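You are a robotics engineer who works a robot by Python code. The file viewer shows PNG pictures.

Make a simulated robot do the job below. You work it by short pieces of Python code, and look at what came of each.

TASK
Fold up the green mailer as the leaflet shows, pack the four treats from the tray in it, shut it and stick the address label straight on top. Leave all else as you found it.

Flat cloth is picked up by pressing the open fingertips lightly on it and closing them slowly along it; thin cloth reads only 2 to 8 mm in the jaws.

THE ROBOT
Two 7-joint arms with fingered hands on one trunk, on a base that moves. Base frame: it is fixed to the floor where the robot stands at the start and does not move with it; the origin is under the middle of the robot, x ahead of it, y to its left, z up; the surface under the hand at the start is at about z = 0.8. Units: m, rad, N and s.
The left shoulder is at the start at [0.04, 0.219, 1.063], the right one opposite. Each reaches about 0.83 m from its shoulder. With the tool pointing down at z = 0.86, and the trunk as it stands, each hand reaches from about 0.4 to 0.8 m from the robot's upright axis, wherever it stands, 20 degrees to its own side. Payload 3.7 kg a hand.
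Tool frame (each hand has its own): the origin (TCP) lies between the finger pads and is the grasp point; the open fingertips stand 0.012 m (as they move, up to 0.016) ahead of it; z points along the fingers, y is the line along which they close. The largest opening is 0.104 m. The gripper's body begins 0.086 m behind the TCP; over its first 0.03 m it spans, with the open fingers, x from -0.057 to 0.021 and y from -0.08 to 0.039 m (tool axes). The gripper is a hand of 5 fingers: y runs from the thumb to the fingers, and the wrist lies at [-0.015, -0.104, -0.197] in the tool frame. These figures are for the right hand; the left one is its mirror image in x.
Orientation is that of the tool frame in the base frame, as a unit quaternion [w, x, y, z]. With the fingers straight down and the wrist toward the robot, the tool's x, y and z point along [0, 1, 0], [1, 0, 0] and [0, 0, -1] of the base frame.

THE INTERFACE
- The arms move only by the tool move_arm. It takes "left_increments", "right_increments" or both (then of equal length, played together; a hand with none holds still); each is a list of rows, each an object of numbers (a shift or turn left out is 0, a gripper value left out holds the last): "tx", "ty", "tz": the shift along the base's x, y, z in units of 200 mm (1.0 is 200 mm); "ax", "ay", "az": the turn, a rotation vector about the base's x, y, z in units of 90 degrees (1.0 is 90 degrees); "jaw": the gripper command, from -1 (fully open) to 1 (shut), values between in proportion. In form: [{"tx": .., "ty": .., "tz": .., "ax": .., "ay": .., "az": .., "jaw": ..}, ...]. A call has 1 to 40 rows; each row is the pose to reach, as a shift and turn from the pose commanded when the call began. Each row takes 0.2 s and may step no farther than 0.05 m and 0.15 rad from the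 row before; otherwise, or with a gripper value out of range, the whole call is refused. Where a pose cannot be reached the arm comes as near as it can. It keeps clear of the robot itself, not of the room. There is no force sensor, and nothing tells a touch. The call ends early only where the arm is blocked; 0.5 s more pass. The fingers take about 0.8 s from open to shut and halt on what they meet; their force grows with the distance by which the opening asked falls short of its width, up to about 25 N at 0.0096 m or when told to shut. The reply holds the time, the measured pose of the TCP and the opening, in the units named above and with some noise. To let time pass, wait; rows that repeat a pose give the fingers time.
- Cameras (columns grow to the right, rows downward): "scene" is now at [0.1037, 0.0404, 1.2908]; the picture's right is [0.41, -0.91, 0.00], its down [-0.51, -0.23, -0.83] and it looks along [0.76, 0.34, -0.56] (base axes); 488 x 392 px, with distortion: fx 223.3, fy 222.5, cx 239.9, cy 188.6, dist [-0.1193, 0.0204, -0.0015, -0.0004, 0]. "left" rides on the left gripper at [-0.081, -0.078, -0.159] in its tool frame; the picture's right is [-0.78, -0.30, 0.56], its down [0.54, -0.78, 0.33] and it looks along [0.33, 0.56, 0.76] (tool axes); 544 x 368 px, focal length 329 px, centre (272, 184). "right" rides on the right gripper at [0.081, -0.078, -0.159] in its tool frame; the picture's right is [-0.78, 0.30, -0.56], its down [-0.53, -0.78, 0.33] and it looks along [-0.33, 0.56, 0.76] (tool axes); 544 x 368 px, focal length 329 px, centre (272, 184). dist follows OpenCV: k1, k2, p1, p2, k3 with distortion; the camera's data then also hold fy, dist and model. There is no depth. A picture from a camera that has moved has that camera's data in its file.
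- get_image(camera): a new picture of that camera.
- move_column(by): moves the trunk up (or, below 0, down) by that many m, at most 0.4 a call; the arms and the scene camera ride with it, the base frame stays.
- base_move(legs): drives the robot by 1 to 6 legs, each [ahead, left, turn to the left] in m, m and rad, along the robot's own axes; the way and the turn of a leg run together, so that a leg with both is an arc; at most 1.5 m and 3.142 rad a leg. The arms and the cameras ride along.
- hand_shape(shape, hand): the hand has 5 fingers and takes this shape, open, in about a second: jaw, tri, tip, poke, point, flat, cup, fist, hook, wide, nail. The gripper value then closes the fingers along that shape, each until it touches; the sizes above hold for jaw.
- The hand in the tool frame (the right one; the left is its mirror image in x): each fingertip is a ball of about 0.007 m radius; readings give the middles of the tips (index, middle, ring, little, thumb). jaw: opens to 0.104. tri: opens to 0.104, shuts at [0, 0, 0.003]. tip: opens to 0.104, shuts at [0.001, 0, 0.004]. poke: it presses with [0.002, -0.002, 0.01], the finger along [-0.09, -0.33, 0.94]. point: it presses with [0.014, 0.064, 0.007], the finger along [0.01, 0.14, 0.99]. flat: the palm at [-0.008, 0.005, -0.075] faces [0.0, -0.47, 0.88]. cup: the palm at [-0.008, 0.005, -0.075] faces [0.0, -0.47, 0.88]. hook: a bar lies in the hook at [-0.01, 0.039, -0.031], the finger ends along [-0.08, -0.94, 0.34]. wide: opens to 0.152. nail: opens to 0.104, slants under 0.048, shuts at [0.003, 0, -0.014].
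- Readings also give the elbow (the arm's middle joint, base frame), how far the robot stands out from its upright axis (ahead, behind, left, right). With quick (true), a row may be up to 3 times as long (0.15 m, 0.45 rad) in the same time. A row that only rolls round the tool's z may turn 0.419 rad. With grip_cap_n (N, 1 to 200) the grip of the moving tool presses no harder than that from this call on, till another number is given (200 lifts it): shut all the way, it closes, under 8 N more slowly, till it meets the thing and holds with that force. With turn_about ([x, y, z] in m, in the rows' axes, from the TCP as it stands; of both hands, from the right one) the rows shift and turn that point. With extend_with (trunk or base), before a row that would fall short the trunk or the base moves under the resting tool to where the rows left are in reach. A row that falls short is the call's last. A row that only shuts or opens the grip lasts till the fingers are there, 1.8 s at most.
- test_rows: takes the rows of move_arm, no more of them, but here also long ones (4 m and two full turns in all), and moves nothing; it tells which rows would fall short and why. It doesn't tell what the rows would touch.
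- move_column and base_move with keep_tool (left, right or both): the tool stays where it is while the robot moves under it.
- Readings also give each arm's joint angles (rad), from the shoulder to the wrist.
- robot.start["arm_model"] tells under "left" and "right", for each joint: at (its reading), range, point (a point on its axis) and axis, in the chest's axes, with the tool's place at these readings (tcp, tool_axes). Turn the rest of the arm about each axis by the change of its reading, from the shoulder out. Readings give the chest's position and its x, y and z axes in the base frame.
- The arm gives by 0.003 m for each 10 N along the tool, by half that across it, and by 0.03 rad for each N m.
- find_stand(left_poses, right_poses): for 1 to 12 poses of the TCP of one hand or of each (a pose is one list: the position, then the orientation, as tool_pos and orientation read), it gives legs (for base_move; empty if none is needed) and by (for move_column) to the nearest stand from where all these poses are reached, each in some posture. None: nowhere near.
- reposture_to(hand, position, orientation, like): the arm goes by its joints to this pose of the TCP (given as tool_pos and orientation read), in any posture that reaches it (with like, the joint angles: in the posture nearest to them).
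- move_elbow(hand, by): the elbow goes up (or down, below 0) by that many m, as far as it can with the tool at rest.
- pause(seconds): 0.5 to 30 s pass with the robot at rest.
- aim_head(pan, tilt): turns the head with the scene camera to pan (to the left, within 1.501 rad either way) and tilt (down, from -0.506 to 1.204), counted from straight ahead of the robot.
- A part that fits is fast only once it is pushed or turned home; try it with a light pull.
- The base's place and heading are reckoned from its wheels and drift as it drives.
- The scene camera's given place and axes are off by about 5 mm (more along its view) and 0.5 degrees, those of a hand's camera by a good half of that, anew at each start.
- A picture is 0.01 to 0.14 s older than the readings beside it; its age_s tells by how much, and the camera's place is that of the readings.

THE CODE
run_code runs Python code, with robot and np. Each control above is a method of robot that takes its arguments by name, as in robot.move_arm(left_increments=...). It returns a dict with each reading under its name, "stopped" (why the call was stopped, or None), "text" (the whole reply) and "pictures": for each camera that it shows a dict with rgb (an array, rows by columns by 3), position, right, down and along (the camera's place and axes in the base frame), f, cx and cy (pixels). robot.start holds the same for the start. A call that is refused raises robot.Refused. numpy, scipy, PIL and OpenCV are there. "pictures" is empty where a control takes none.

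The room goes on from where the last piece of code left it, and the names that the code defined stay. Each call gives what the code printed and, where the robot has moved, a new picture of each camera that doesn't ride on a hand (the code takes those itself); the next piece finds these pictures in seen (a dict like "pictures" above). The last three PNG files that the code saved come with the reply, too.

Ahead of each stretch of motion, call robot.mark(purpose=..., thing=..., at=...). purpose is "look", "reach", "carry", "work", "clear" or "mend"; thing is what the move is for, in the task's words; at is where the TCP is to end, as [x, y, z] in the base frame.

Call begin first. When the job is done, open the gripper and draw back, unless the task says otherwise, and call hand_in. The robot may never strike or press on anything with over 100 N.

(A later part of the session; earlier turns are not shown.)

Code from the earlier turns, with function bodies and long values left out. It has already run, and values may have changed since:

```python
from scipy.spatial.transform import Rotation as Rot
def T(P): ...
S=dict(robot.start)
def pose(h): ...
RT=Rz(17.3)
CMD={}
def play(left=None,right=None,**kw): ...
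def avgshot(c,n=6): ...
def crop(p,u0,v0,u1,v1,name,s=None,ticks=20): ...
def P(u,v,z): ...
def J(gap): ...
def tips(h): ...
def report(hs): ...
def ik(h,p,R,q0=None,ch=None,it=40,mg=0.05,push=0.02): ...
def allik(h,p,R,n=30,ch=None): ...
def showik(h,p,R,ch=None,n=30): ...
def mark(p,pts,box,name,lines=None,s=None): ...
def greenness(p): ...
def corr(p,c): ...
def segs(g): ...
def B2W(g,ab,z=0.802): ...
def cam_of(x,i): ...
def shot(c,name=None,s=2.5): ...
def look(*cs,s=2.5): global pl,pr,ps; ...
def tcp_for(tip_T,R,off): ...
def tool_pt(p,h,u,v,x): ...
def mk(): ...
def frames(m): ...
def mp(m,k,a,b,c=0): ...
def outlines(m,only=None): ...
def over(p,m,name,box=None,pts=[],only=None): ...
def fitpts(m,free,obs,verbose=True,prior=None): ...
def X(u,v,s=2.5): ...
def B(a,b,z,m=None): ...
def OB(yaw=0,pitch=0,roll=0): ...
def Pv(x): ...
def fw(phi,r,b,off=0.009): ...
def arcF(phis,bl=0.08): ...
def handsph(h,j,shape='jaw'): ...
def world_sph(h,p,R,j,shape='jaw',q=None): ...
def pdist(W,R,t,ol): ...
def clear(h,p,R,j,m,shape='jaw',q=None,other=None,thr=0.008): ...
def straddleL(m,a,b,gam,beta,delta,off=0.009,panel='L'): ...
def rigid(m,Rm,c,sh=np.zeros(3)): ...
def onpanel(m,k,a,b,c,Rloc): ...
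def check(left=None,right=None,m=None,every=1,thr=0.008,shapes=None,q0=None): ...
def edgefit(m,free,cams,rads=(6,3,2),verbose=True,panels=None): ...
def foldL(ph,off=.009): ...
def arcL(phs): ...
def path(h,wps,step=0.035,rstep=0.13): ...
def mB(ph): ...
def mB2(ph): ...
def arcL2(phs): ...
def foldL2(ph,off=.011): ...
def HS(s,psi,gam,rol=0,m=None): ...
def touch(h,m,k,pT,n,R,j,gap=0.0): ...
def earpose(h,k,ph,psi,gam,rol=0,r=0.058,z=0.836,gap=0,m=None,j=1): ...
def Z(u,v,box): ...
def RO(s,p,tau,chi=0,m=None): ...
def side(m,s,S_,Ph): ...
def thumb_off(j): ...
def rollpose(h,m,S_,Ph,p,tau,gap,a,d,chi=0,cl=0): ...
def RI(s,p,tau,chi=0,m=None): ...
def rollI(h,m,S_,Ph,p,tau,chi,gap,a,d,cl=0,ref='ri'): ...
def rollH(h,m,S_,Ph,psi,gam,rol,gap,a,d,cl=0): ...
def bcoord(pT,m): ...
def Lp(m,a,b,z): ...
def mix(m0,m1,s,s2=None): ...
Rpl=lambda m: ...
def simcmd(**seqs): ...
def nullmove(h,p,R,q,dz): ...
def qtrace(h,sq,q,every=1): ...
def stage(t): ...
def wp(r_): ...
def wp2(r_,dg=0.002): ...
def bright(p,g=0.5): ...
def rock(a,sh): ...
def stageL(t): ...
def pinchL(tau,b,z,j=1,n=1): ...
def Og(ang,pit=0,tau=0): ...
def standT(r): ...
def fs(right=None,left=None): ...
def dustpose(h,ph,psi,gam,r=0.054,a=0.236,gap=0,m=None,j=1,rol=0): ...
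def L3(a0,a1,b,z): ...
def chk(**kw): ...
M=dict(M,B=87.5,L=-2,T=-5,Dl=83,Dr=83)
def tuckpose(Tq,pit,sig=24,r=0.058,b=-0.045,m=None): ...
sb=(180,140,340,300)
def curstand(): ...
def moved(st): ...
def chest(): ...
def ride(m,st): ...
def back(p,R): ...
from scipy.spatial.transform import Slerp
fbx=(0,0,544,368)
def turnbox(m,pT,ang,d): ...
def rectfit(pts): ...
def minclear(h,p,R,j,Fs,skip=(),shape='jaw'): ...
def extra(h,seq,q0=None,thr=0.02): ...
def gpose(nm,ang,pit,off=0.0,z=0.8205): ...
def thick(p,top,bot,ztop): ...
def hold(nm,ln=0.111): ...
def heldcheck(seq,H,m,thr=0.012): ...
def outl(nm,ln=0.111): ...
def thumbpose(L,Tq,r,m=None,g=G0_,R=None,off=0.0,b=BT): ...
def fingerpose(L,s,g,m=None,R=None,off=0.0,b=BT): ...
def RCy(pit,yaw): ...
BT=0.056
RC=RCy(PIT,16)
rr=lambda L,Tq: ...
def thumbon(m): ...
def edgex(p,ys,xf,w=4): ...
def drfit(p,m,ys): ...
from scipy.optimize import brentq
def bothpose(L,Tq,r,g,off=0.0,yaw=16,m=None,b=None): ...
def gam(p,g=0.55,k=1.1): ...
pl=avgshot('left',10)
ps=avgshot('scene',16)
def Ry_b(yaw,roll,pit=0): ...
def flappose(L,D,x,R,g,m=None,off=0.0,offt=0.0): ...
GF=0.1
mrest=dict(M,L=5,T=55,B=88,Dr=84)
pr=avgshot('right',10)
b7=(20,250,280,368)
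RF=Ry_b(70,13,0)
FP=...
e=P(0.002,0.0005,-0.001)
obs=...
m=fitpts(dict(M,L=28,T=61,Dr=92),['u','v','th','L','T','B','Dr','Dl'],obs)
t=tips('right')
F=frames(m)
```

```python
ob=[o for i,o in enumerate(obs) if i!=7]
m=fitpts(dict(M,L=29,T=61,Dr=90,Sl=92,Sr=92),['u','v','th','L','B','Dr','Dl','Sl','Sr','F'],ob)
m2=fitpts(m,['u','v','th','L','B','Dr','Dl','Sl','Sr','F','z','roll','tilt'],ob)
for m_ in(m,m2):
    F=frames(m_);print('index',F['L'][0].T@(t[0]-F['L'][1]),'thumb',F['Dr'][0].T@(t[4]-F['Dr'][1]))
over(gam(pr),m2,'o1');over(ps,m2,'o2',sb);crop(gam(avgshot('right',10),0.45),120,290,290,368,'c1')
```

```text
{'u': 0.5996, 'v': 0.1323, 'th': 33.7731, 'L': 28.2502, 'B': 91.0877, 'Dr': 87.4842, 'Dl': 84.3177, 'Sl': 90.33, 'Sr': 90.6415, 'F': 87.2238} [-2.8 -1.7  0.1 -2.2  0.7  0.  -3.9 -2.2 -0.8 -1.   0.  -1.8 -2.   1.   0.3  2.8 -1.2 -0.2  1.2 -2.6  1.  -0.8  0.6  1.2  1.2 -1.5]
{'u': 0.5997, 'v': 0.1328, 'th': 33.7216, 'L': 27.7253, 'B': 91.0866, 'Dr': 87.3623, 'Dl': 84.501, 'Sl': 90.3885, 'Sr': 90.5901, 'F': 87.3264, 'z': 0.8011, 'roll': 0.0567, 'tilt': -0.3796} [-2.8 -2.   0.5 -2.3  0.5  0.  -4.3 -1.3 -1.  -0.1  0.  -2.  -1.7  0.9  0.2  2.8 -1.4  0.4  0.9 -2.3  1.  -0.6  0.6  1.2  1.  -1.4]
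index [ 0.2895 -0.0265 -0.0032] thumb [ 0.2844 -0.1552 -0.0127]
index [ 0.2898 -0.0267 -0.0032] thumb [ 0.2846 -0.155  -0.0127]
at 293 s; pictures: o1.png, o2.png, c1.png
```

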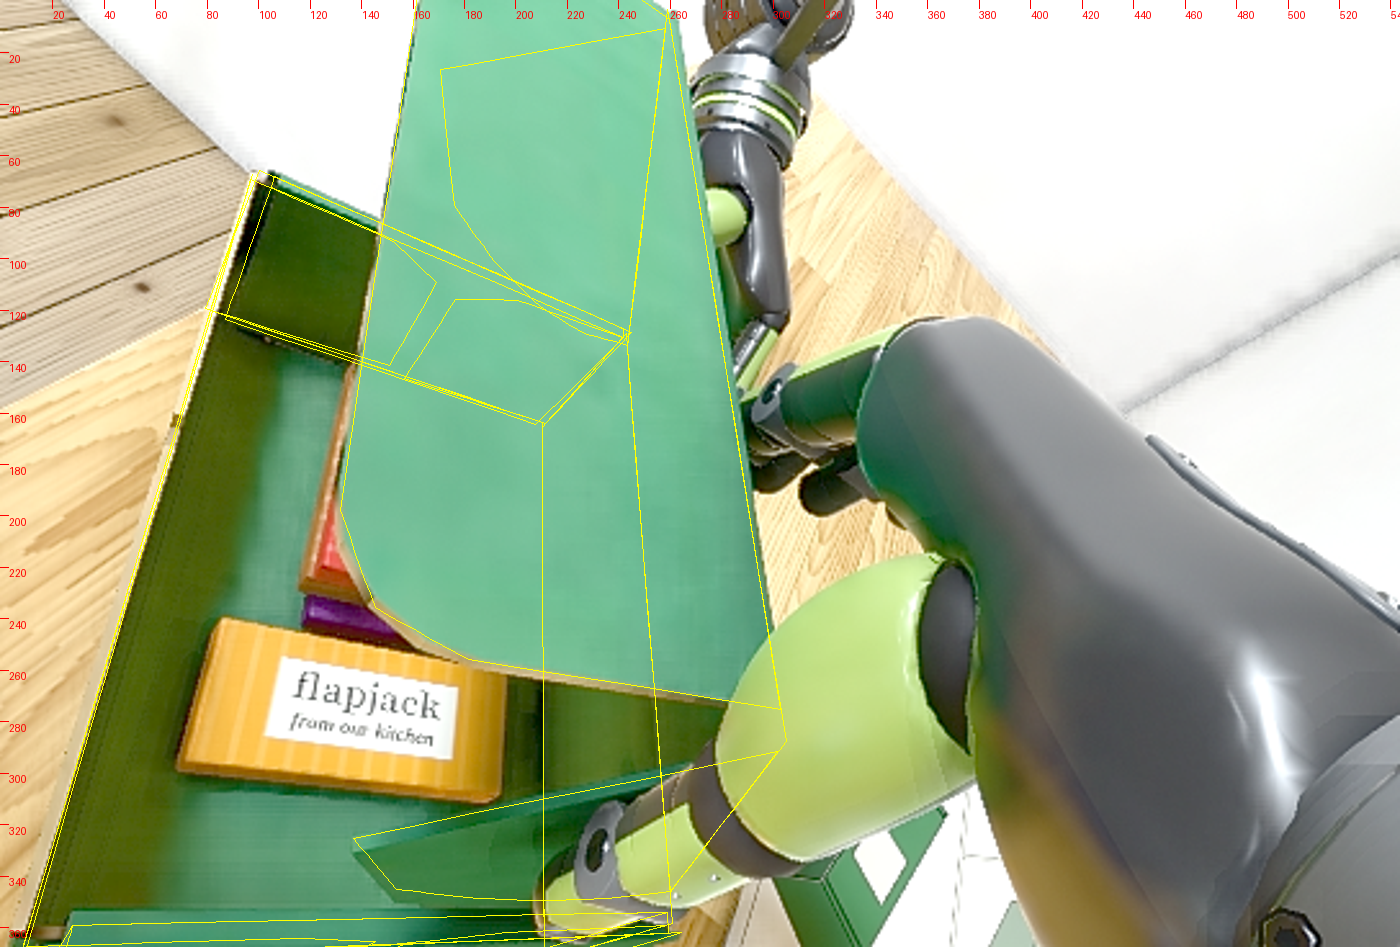

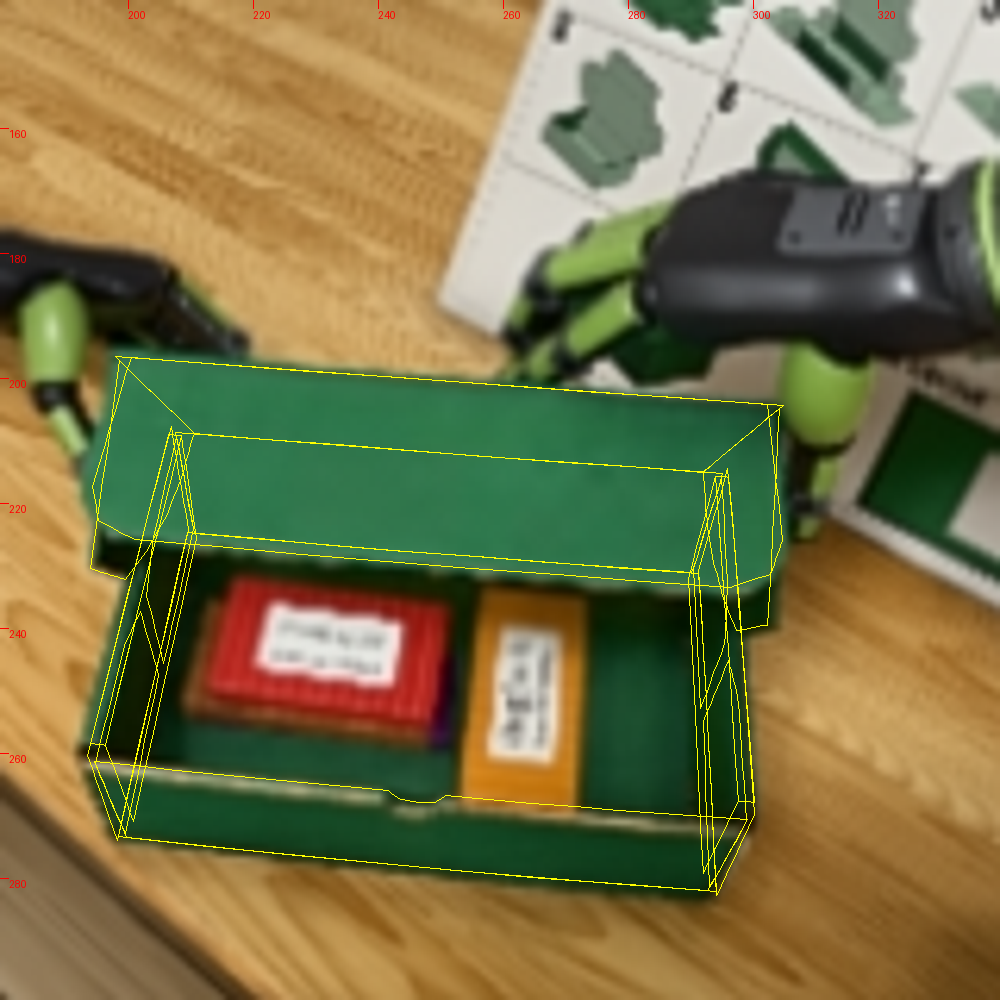

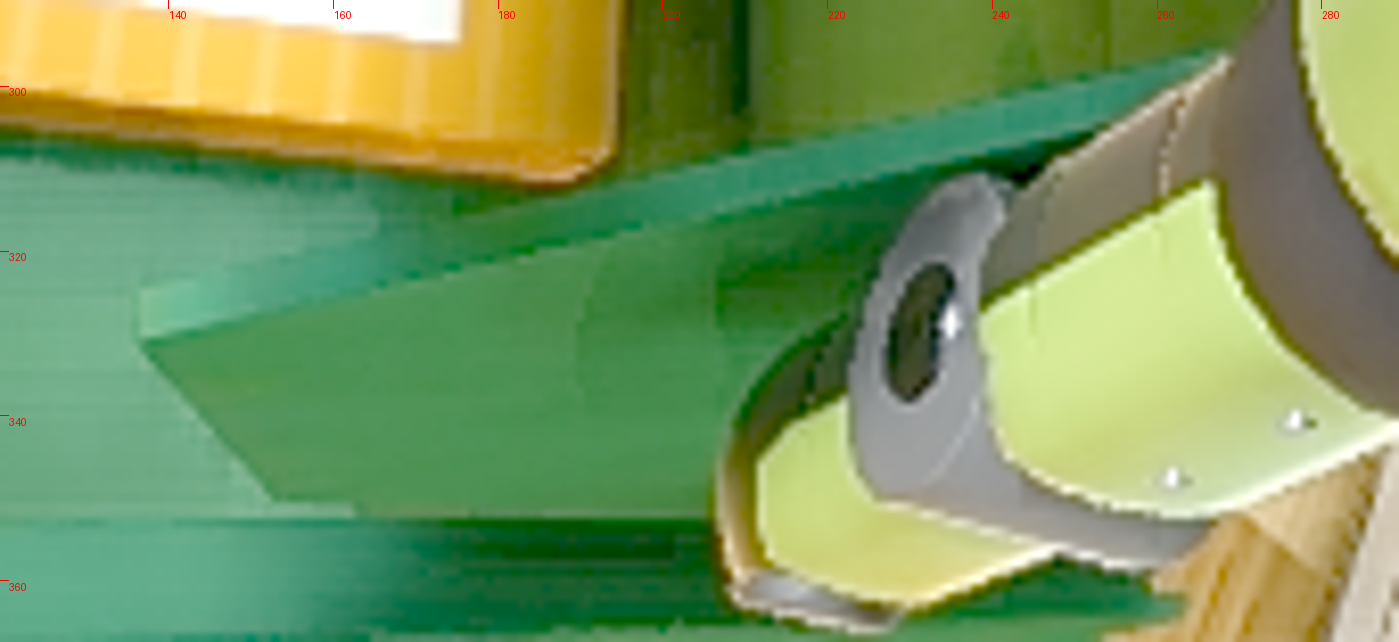

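```python
M.update(u=0.5996,v=0.1323,th=33.75,B=91,L=28.3,Dr=87.4,Dl=85,F=86.5)
RF=CMD['right']['R']
FP=[flappose(L,88,x,RF,0.098,off=-0.004,offt=0.0045) for L,x in[(28.3,0.12),(36,0.121),(44,0.123),(52,0.126),(60,0.128)]]
print(bcoord(T(pose('right')[0]),M))
for x in FP:print(x[3]['L'],round(x[4],3),np.round(x[5],3),np.round(bcoord(T(x[0]),M),3),clear('right',*x[:3],x[3],'jaw',None,None,0.003))
play(right=[(x[0]-e,x[1],J(GF)) for x in FP[1:3]]);print(S['right_fingertips'])
look('right','left','scene');m=FP[2][3];over(gam(pr),m,'o1');over(gam(pl),m,'o2');over(ps,m,'o3',sb)
```

```text
[ 0.008  -0.0807  0.9862]
28.3 0.036 [ 0.126 -0.026 -0.004] [ 0.008 -0.08   0.989] L:ix -4,ix_ -3
36 0.036 [ 0.121 -0.026 -0.004] [-0.003 -0.08   0.977] L:ix -4,ix_ -2
44 0.036 [ 0.118 -0.026 -0.004] [-0.014 -0.08   0.964] L:ix -4,ix_ -2
52 0.035 [ 0.115 -0.026 -0.004] [-0.023 -0.08   0.95 ] L:ix -4,ix_ -1
60 0.033 [ 0.112 -0.026 -0.004] [-0.029 -0.08   0.936] L:ix -4,ix_ -1
right T [0.6292 0.0582 0.9639] err mm [-1.2  0.5 -1. ] rot [ 0.1 -0.   0.1] gap 0.0957 q [ 1.04  0.8  -1.09  2.07  1.41 -0.94 -0.16] elb [ 0.69 -0.37  1.07]
    index [0.6087 0.1117 0.9735] thumb [0.641  0.0039 0.9493] tool [0.0072, 0.0575, 0.0035] [0.0015, -0.0574, 0.0016]
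[[0.0072, 0.0575, 0.0035], [-0.011, 0.0567, 0.0039], [-0.0278, 0.0586, -0.0002], [-0.0433, 0.0562, -0.0194], [0.0015, -0.0574, 0.0016]]
at 294 s; pictures: scene, o1.png, o2.png, o3.png
```

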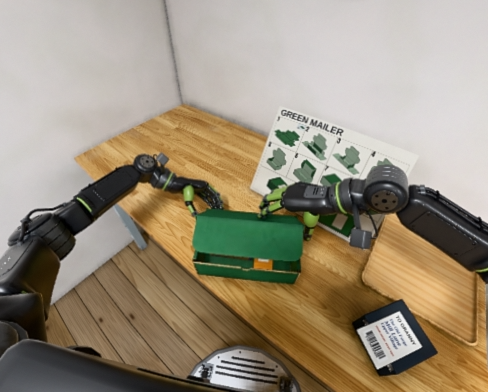

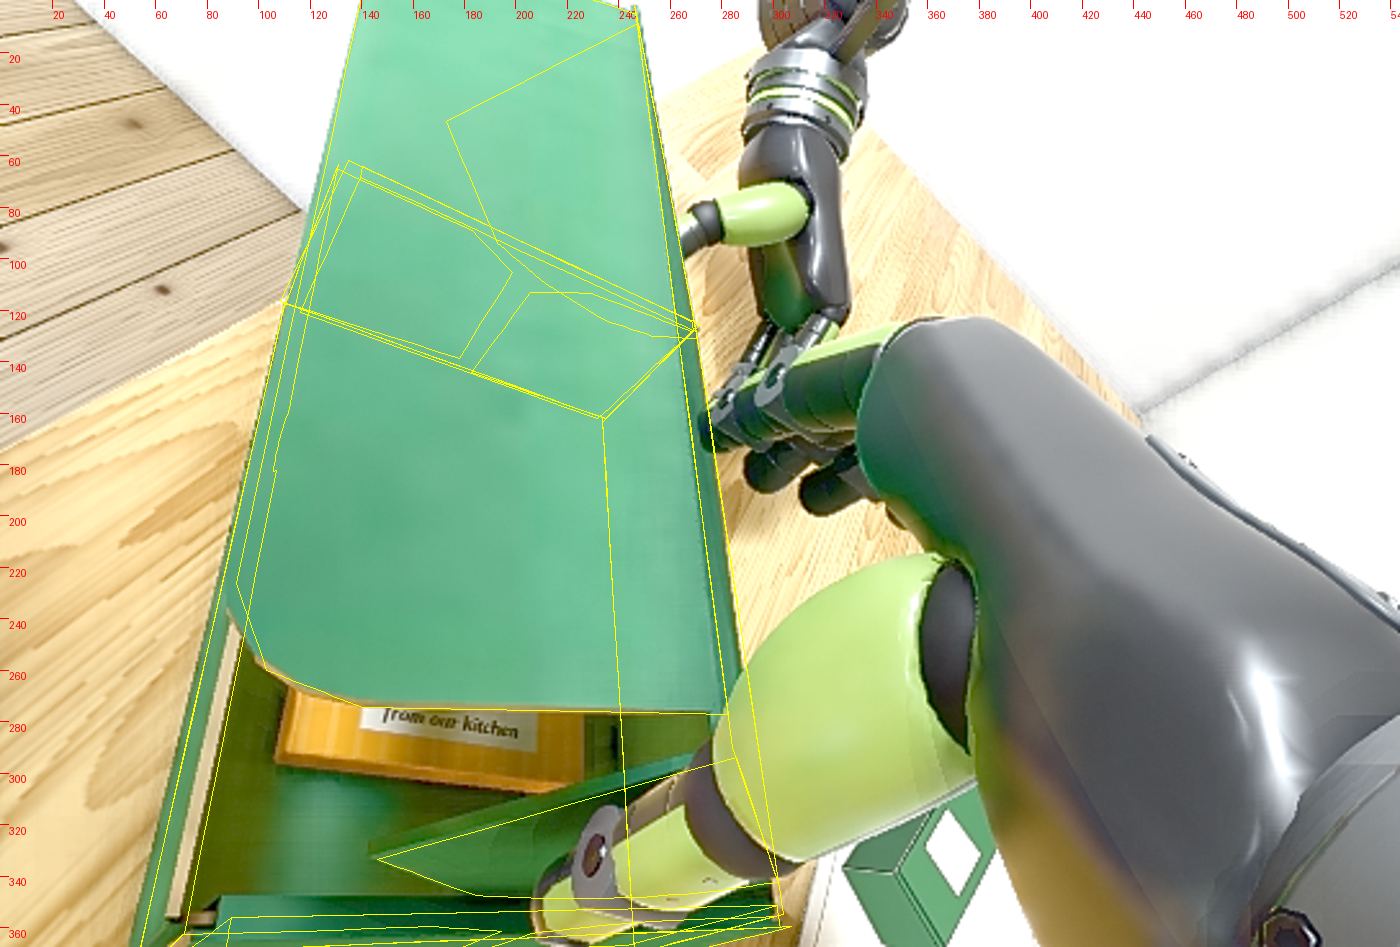

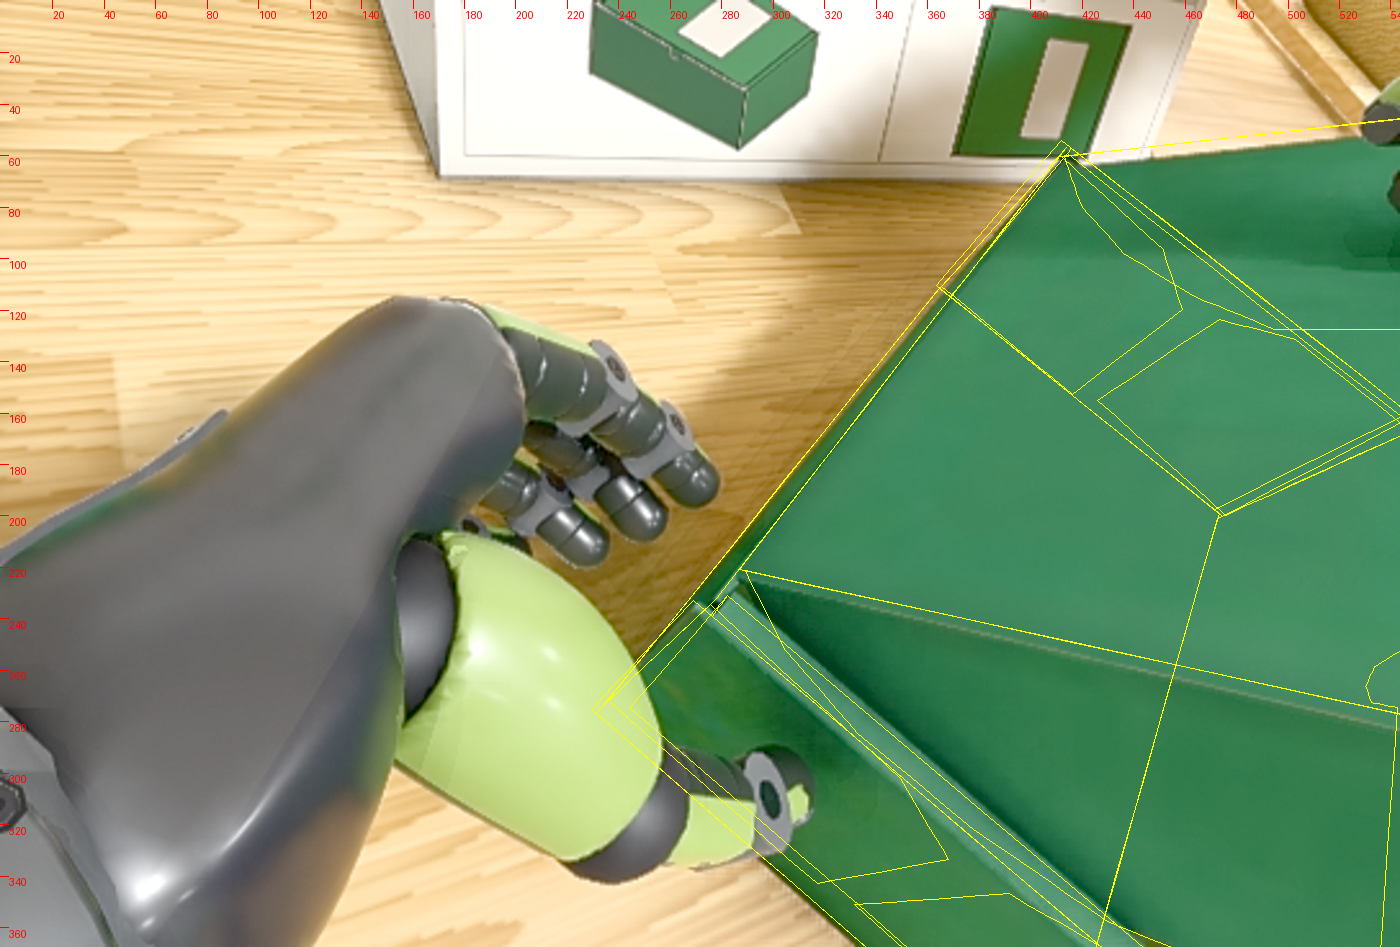

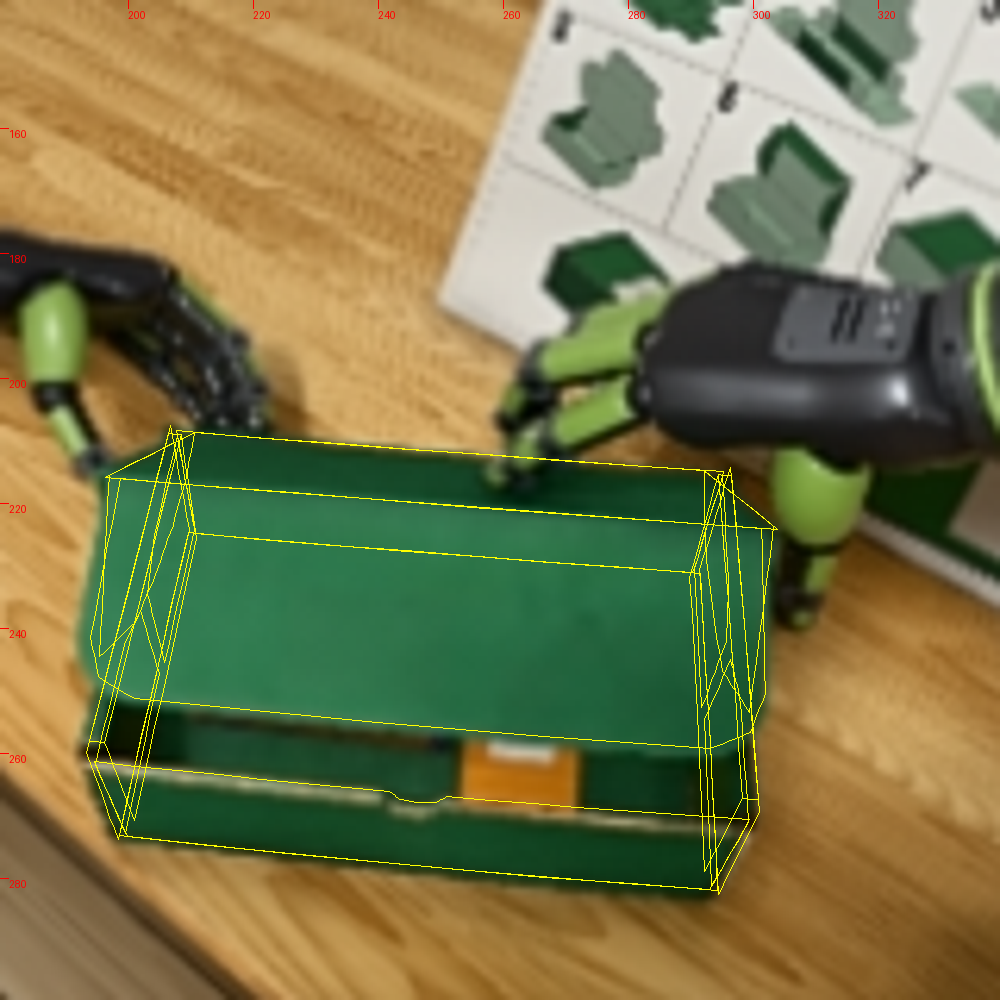

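```python
M.update(L=44.5,Dr=88,Dl=87)
print([np.round(bcoord(x,M),4) for x in tips('left')],bcoord(T(CMD['left']['p']),M))
def thumbpose(L,Tq,r,m=None,g=None,R=None,off=0.0,b=BT):
    m=dict(m or M,L=L,T=Tq);R=RC if R is None else R
    c=mp(m,'T',0.323+r,b,-(0.0013+0.0078+off));return RT@c-R@np.array([0,-g/2-0.008,0.003]),R,J(g),m
def bothpose(L,Tq,r,g,off=0.0,offt=0.0,yaw=16,m=None,b=None):
    b=BT if b is None else b
    def f(pit):
        p,R,j,mm=thumbpose(L,Tq,r,m=m,g=g,R=RCy(pit,yaw),b=b,off=offt);ix=T(p+R@[0.006,g/2+.007,0.004]);Fl=frames(mm)['L'];il=Fl[0].T@(ix-Fl[1]);return -il[2]-0.0083-off,il[0]-0.1655
    ps_=np.arange(-50,45,2.);v=np.array([f(x)[0] for x in ps_]);i=np.nonzero((v[:-1]<0)&(v[1:]>=0))[0][0]
    pit=brentq(lambda x:f(x)[0],ps_[i],ps_[i+1]);x=thumbpose(L,Tq,r,m=m,g=g,R=RCy(pit,yaw),b=b,off=offt)
    return x+(pit,f(pit)[1])
BT=0.05;GC=0.08;q=np.array([1.52,0.11,-1.43,1.84,1.03,-1.58,1.39])
for L,Tq,r in[(35,61,0.053),(41,72,0.052),(47,85,0.05),(52,97,0.048),(57,104,0.046),(62,104,0.045),(66,102,0.044),(70,100,0.042)]:
    x=bothpose(L,Tq,r,GC,off=-0.002,offt=-0.002);q,_=ik('right',x[0],x[1],q);tip=bcoord(mp(x[3],'T',0.399,0,-0.0013),M)
    print(L,Tq,r,'pit %.1f s %.3f'%x[4:],np.round(bcoord(T(x[0]),M),3),'tip',np.round(tip[[0,2]],4),np.round(q,2),clear('right',*x[:3],x[3],'jaw',q,None,0.002))
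print('wall top',bcoord(mp(M,'F',-0.1643,0.05,0.0013),M))
```

```text
[array([0.1015, 0.0897, 0.8657]), array([0.1056, 0.0997, 0.8511]), array([0.1134, 0.1096, 0.8404]), array([0.1254, 0.1226, 0.8346]), array([0.0465, 0.1417, 0.8736])] [0.0761 0.1161 0.87  ]
35 61 0.053 pit -20.1 s 0.114 [-0.022  0.063  1.001] tip [-0.0886  1.0059] [ 1.51  0.08 -1.38  1.67  1.26 -1.58  1.25] L:ix -2,mi 1 | T:th -2
41 72 0.052 pit -10.7 s 0.108 [-0.03   0.063  0.983] tip [-0.0958  0.9738] [ 1.51  0.1  -1.47  1.83  1.08 -1.55  1.39] L:ix -2,mi 1,ix_ 2 | T:th -2
47 85 0.05 pit -3.1 s 0.098 [-0.033  0.063  0.963] tip [-0.094  0.941] [ 1.5   0.09 -1.56  1.93  0.91 -1.54  1.5 ] L:ix -2,mi 1,ix_ 2 | T:th -2
52 97 0.048 pit 1.3 s 0.088 [-0.03   0.063  0.947] tip [-0.0854  0.9161] [ 1.49  0.09 -1.63  1.96  0.8  -1.53  1.56] L:ix -2,mi 1,ix_ 2 | T:th -2
57 104 0.046 pit 4.6 s 0.081 [-0.029  0.063  0.935] tip [-0.0788  0.8981] [ 1.47  0.08 -1.69  1.98  0.71 -1.53  1.6 ] L:ix -2,mi 1,ix_ 2 | T:th -2,th_ 1
62 104 0.045 pit 8.8 s 0.080 [-0.033  0.063  0.926] tip [-0.0792  0.8842] [ 1.46  0.06 -1.75  2.01  0.6  -1.57  1.67] L:ix -2,mi 1,ix_ 2 | T:th -2,th_ 1
66 102 0.044 pit 12.2 s 0.081 [-0.036  0.063  0.919] tip [-0.0812  0.8737] [ 1.45  0.04 -1.8   2.03  0.52 -1.6   1.72] L:ix -2,mi 1,ix_ 2 | T:th -2,th_ 1
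70 100 0.042 pit 14.7 s 0.082 [-0.039  0.063  0.912] tip [-0.0826  0.8629] [ 1.44  0.03 -1.84  2.05  0.46 -1.62  1.75] L:ix -2,mi 1 | T:th -2,th_ 2
wall top [-0.0848  0.05    0.8852]
at 294 s; pictures: none, as the robot has not moved
```

```python
x64=flappose(64,88,0.131,RF,0.098,off=-0.004,offt=0.0055)
rs1=[(x[0]-e*0.5,x[1],J(GF)) for x in FP[3:]+[x64]]
print([clear('right',*x[:3],x[3],'jaw',None,None,0.006) for x in FP[3:]+[x64]])
mrest=dict(M,L=34,T=61)
pre=thumbpose(34,61,0.052,g=GC,R=RCy(-10,16),b=BT,off=0.012);pb=bcoord(T(pre[0]),M);print(pb)
sl=Slerp([0,1],Rot.from_matrix([RF,pre[1]]))
C0={h:dict(CMD[h]) for h in CMD};simcmd(right=rs1)
rs2=path('right',[dict(p=Lp(M,-0.012,-0.083,0.97),n=1),dict(p=Lp(M,0.010,-0.082,1.015),R=sl(0.05).as_matrix(),n=1),dict(p=Lp(M,0.008,-0.06,1.045),R=sl(0.2).as_matrix(),n=2),dict(p=Lp(M,-0.012,0.035,1.04),R=sl(0.85).as_matrix(),j=J(GC),rstep=0.146),dict(p=pre[0],R=pre[1],rstep=0.146)])
CMD.update(C0)
ls=[(CMD['left']['p'],CMD['left']['R'],CMD['left']['j'])]*8+path('left',[dict(p=Lp(M,0.0635,0.121,0.871),n=3)])
ms=[x[3] for x in FP[3:]+[x64]]+[dict(M,L=44)]+[mrest]*30
print(len(rs1+rs2));Q,txt=chk(left=ls,right=rs1+rs2,m=lambda i:ms[i],thr=0.009)
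```

```text
['L:ix -4,ix_ -1,mi 6 | Dr:th 4,th_ 6', 'L:ix -4,ix_ -1,mi 4 | Dr:th 4,th_ 6', 'L:ix -4,ix_ -0,mi 3 | Dr:th 5']
[-0.0188  0.0632  1.026 ]
15
l 0 [0.598 0.271 0.87 ]   EBl:th 4 | Sl:th 0,th_ 6 | Rl:th 6,th_ 7 | Il:th 6
r 0 [0.624 0.053 0.951]   L:ix -4,ix_ -1,mi 6,th_ 8 | Dr:th 5,th_ 6
l 1 [0.598 0.271 0.87 ]   EBl:th 4 | Sl:th 0,th_ 6 | Rl:th 6,th_ 7 | Il:th 6
r 1 [0.618 0.049 0.936]   L:ix -4,ix_ -0,mi 4,mi_ 8 | Dr:th 5,th_ 6
l 2 [0.598 0.271 0.87 ]   EBl:th 4 | Sl:th 0,th_ 6 | Rl:th 6,th_ 7 | Il:th 6
r 2 [0.615 0.046 0.93 ]   L:ix -4,ix_ 0,mi 3,mi_ 7 | Dr:th 6,th_ 7
l 3 [0.598 0.271 0.87 ]   EBl:th 4 | Sl:th 0,th_ 6 | Rl:th 6,th_ 7 | Il:th 6
r 3 [0.636 0.057 0.97 ]   L:ix 2,ix_ 4 | Dr:th 9
l 4 [0.598 0.271 0.87 ]   EBl:th 4 | Sl:th 0,th_ 6 | Rl:th 6,th_ 7 | Il:th 6
r 4 [0.645 0.063 0.992]   L:ix 4,ix_ 5 | Dr:th 8
l 5 [0.598 0.271 0.87 ]   EBl:th 4 | Sl:th 0,th_ 6 | Rl:th 6,th_ 7 | Il:th 6
r 5 [0.653 0.07  1.015]   Dr:th 8
l 6 [0.598 0.271 0.87 ]   EBl:th 4 | Sl:th 0,th_ 6 | Rl:th 6,th_ 7 | Il:th 6
r 6 [0.647 0.078 1.03 ]   L:th -2,th_ 3 | T:th 1,th_ 5 | Dr:th 3,th_ 8
l 7 [0.598 0.271 0.87 ]   EBl:th 4 | Sl:th 0,th_ 6 | Rl:th 6,th_ 7 | Il:th 6
l 8 [0.594 0.27  0.87 ]   B:ix 8 | EBl:th 5 | Sl:th 2,th_ 7 | Rl:th 6,th_ 8 | Il:th 8
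l 9 [0.59  0.269 0.871]   B:ix 3,ix_ 7,mi 8 | EBl:th 7 | Sl:th 4,th_ 9 | Rl:th 7
l 10 [0.585 0.268 0.871]  [ 0.87  0.78 -0.99  1.21  2.09 -1.21 -0.17] B:ix -1,ix_ 3,mi 4,mi_ 8 | EBl:th 9 | Sl:th 5 | Rl:th 8
l 11 [0.585 0.268 0.871]   B:ix -1,ix_ 3,mi 4,mi_ 8 | EBl:th 9 | Sl:th 5 | Rl:th 8
l 12 [0.585 0.268 0.871]   B:ix -1,ix_ 3,mi 4,mi_ 8 | EBl:th 9 | Sl:th 5 | Rl:th 8
l 13 [0.585 0.268 0.871]   B:ix -1,ix_ 3,mi 4,mi_ 8 | EBl:th 9 | Sl:th 5 | Rl:th 8
l 14 [0.585 0.268 0.871]   B:ix -1,ix_ 3,mi 4,mi_ 8 | EBl:th 9 | Sl:th 5 | Rl:th 8
r 14 [0.549 0.174 1.026]  [ 1.52  0.08 -1.34  1.79  1.11 -1.65  1.31]
at 294 s; pictures: none, as the robot has not moved
```

```python
C0={h:dict(CMD[h]) for h in CMD};simcmd(right=rs1)
rs2=path('right',[dict(p=Lp(M,-0.012,-0.084,0.968),n=1),dict(p=Lp(M,0.008,-0.086,1.01),n=1),dict(p=Lp(M,0.006,-0.078,1.05),R=sl(0.12).as_matrix(),n=1),dict(p=Lp(M,0.0,-0.04,1.056),R=sl(0.35).as_matrix(),n=2),dict(p=Lp(M,-0.014,0.035,1.042),R=sl(0.85).as_matrix(),j=J(GC),rstep=0.146),dict(p=pre[0],R=pre[1],rstep=0.146)])
CMD.update(C0)
print(len(rs1+rs2));Q,txt=chk(right=rs1+rs2,m=lambda i:ms[i],thr=0.009)
bad=[l for l in txt.split('\n') if l and int(l.split()[1])>5 and ('ERR' in l or ':' in l)]
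if not bad:
    robot.mark(purpose='work',thing='lid of the mailer, pressed down with both dust flaps inside',at=[float(x) for x in rs1[-1][0]])
    play(right=rs1)
    robot.mark(purpose='reach',thing='tuck flap of the lid',at=[float(x) for x in pre[0]])
    play(left=ls[4:],right=rs2)
    look('right','left','scene');over(gam(pr),mrest,'o1');over(gam(pl),mrest,'o2');over(ps,mrest,'o3',sb)
```

```text
14
r 0 [0.624 0.053 0.951]   L:ix -4,ix_ -1,mi 6,th_ 8 | Dr:th 5,th_ 6
r 1 [0.618 0.049 0.936]   L:ix -4,ix_ -0,mi 4,mi_ 8 | Dr:th 5,th_ 6
r 2 [0.615 0.046 0.93 ]   L:ix -4,ix_ 0,mi 3,mi_ 7 | Dr:th 6,th_ 7
r 3 [0.636 0.056 0.968]   L:ix 1,ix_ 3
r 13 [0.549 0.174 1.026]  [ 1.54  0.08 -1.36  1.79  1.12 -1.63  1.32] 

right T [0.6144 0.0453 0.9298] err mm [-1.1 -1.   0.2] rot [-0.   0.1  0.2] gap 0.0956 q [ 0.95  0.83 -1.13  2.12  1.32 -0.87 -0.16] elb [ 0.68 -0.38  1.06]
    index [0.5956 0.0963 0.9393] thumb [ 0.6262 -0.0091  0.9153] tool [0.006, 0.0548, 0.0029] [0.0015, -0.0574, 0.0016]
left T [0.5846 0.2707 0.8701] err mm [-0.5  2.5 -0.9] rot [ 0.1 -0.   0.1] gap 0.0585 q [ 0.87  0.79 -1.    1.23  2.09 -1.21 -0.16] elb [0.24 0.37 1.03]
    index [0.6214 0.2599 0.8668] thumb [0.5468 0.2726 0.8747] tool [-0.0064, 0.0377, 0.0036] [0.0002, -0.0381, 0.0029]
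right T [0.549  0.173  1.0245] err mm [ 0.1 -1.5 -1.5] rot [-0.3  0.1  0.4] gap 0.0796 q [ 1.5   0.08 -1.32  1.8   1.1  -1.66  1.29] elb [ 0.68 -0.13  1.16]
    index [0.5735 0.2124 1.0129] thumb [0.5185 0.136  1.0305] tool [0.0061, 0.0473, 0.0038] [-0.0002, -0.0482, 0.0023]
at 298 s; pictures: scene, o1.png, o2.png, o3.png
```

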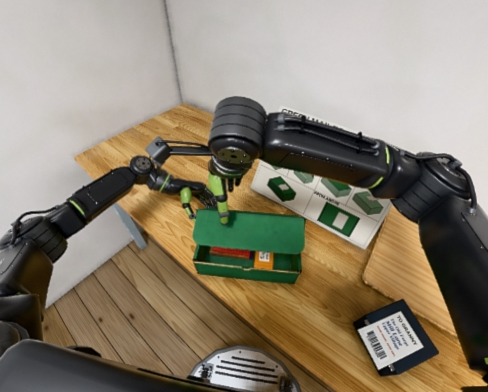

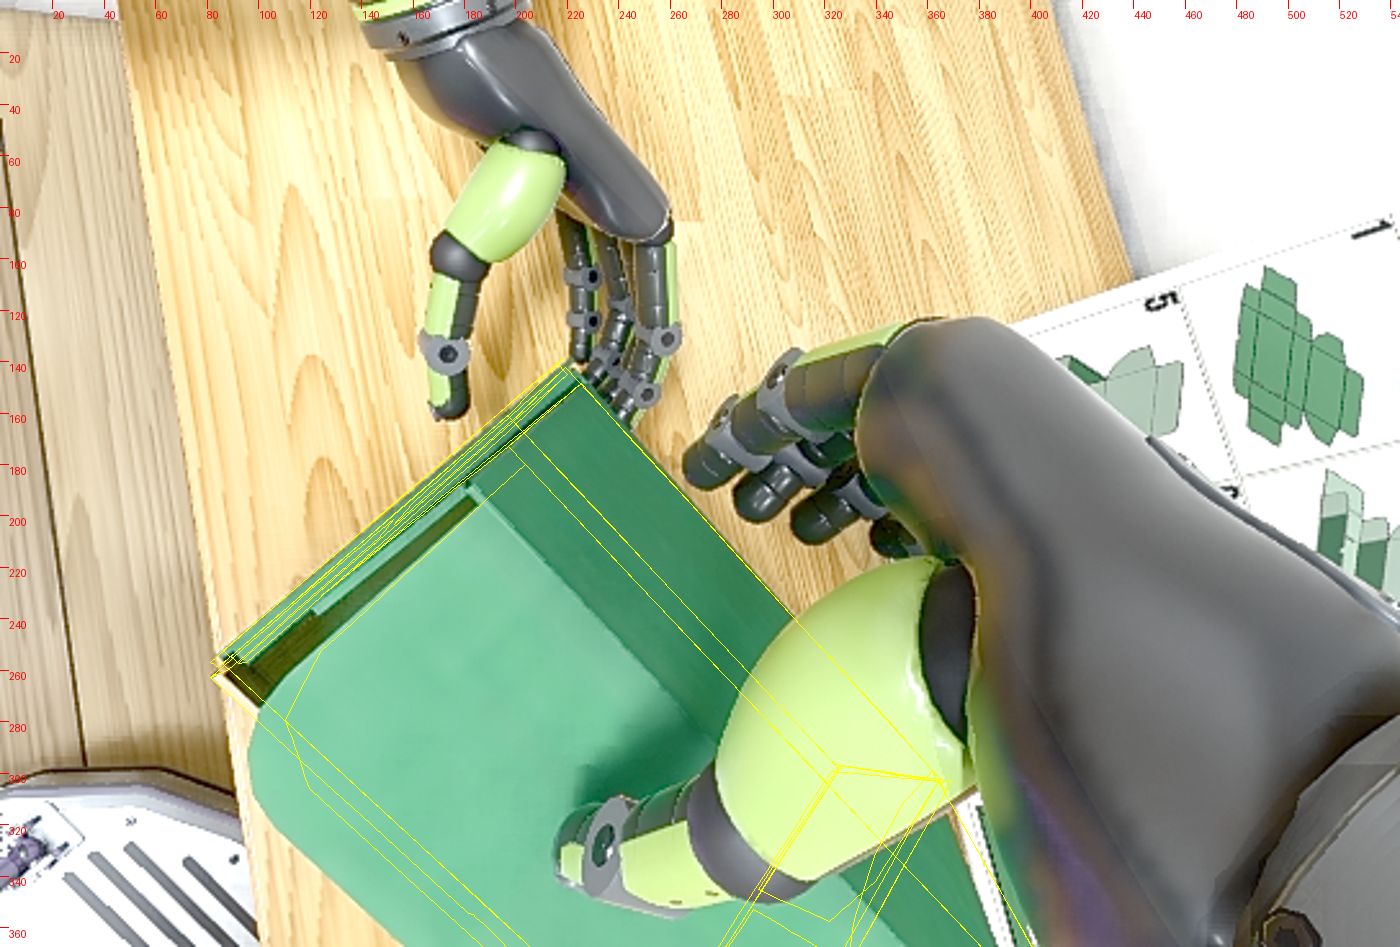

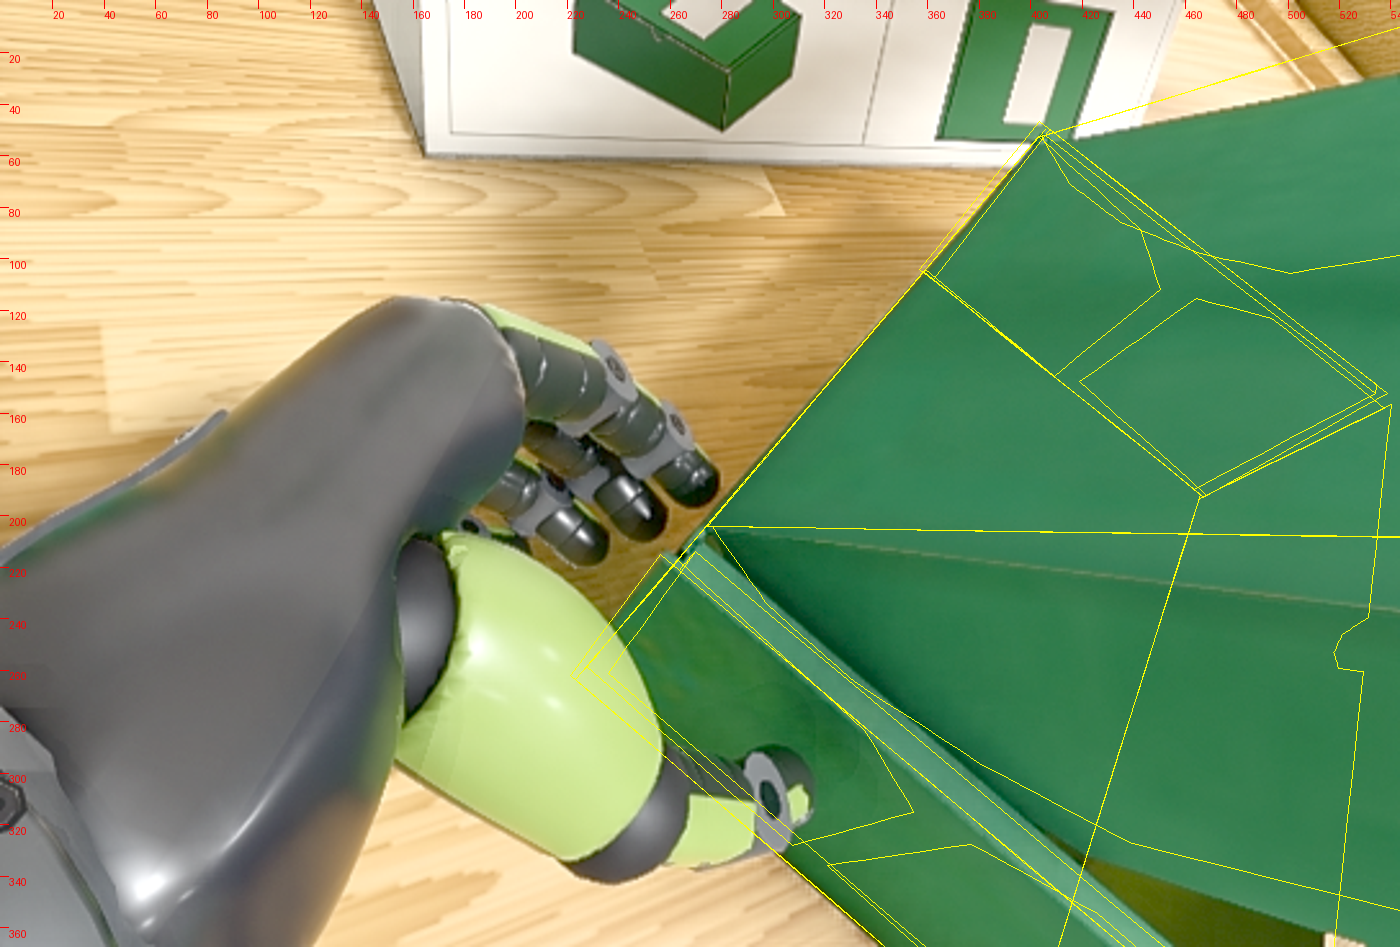

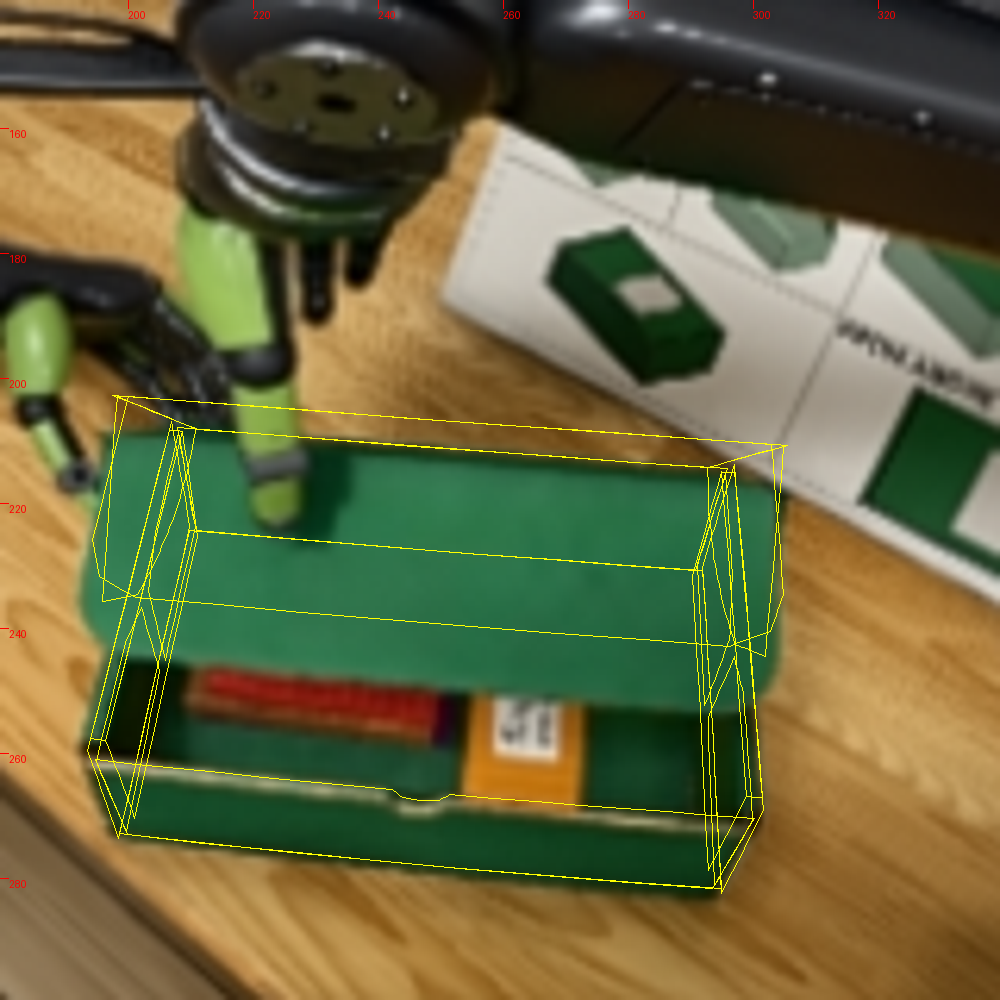

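```python
obs=[(pr,'L',0.3235,0.1165,*Z(468,484,fbx)),(pr,'L',(0.324,0.1),(0.324,0.0),*Z(700,733,fbx)),(pr,'T',(0.399,0.09),(0.399,-0.05),*Z(390,935,fbx)),(pr,'T',0.393,0.106,*Z(248,755,fbx)),(pl,'L',(0.17,0.1165),(0.3,0.1165),*Z(1390,608,fbx)),(ps,'T',(0.399,0.09),(0.399,-0.09),*Z(450,688,sb))]
m=fitpts(dict(M,L=39,T=63),['L','T'],obs);M.update(L=m['L'],T=m['T'])
st=[(M['L'],M['T'],0.053),(44,76,0.052),(49,89,0.05),(53,99,0.048),(56,104,0.0465)]
BP=[bothpose(L,Tq,r,GC,off=-0.002+o,offt=-0.002) for (L,Tq,r),o in zip(st,[0.008,0.002,0,0,0])]
for x in BP:print(round(x[4],1),round(x[5],3),np.round(bcoord(T(x[0]),M),3),np.round(bcoord(mp(x[3],'T',0.399,0,-0.0013),M),4))
rs=path('right',[dict(p=x[0],R=x[1],j=J(GC)) for x in BP]);print(len(rs))
robot.mark(purpose='work',thing='tuck flap, steered inside the front wall',at=[float(x) for x in BP[-1][0]])
play(right=rs);print(S['right_fingertips']);report(['left'])
look('right','left','scene');m=BP[-1][3];over(gam(pr),m,'o1');over(gam(pl),m,'o2');over(ps,m,'o3',sb)
```

```text
{'L': 39.1346, 'T': 62.5954} [-1.9  1.2 -0.   1.3 -1.9 -0.5  2.7  1.2]
-8.9 0.12 [-0.029  0.063  0.998] [-0.0964  0.      0.9914]
-4.9 0.108 [-0.034  0.063  0.976] [-0.0977 -0.      0.9598]
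-0.6 0.096 [-0.033  0.063  0.957] [-0.092  -0.      0.9312]
2.3 0.086 [-0.03   0.063  0.944] [-0.0836  0.      0.9119]
4.0 0.081 [-0.029  0.063  0.937] [-0.0785 -0.      0.9008]
5
right T [0.5403 0.1678 0.935 ] err mm [-0.3 -1.2 -1.8] rot [-0.3  0.6  0.3] gap 0.0808 q [ 1.37  0.1  -1.58  1.98  0.67 -1.6   1.5 ] elb [ 0.68 -0.14  1.11]
    index [0.5661 0.2081 0.9338] thumb [0.5078 0.1296 0.9284] tool [0.0061, 0.0473, 0.0038] [0.0005, -0.0505, 0.0038]
[[0.0061, 0.0473, 0.0038], [-0.0111, 0.0474, 0.0036], [-0.0277, 0.0484, 0.0006], [-0.043, 0.0492, -0.0155], [0.0005, -0.0505, 0.0038]]
left T [0.585  0.2711 0.8703] err mm [-0.2  2.9 -0.7] rot [ 0.1 -0.1  0.3] gap 0.0597 q [ 0.87  0.79 -1.    1.22  2.09 -1.21 -0.16] elb [0.24 0.37 1.04]
    index [0.6213 0.2608 0.8663] thumb [0.5471 0.2729 0.8749] tool [-0.0057, 0.0373, 0.0038] [0.0002, -0.0381, 0.0029]
at 300 s; pictures: scene, o1.png, o2.png, o3.png
```

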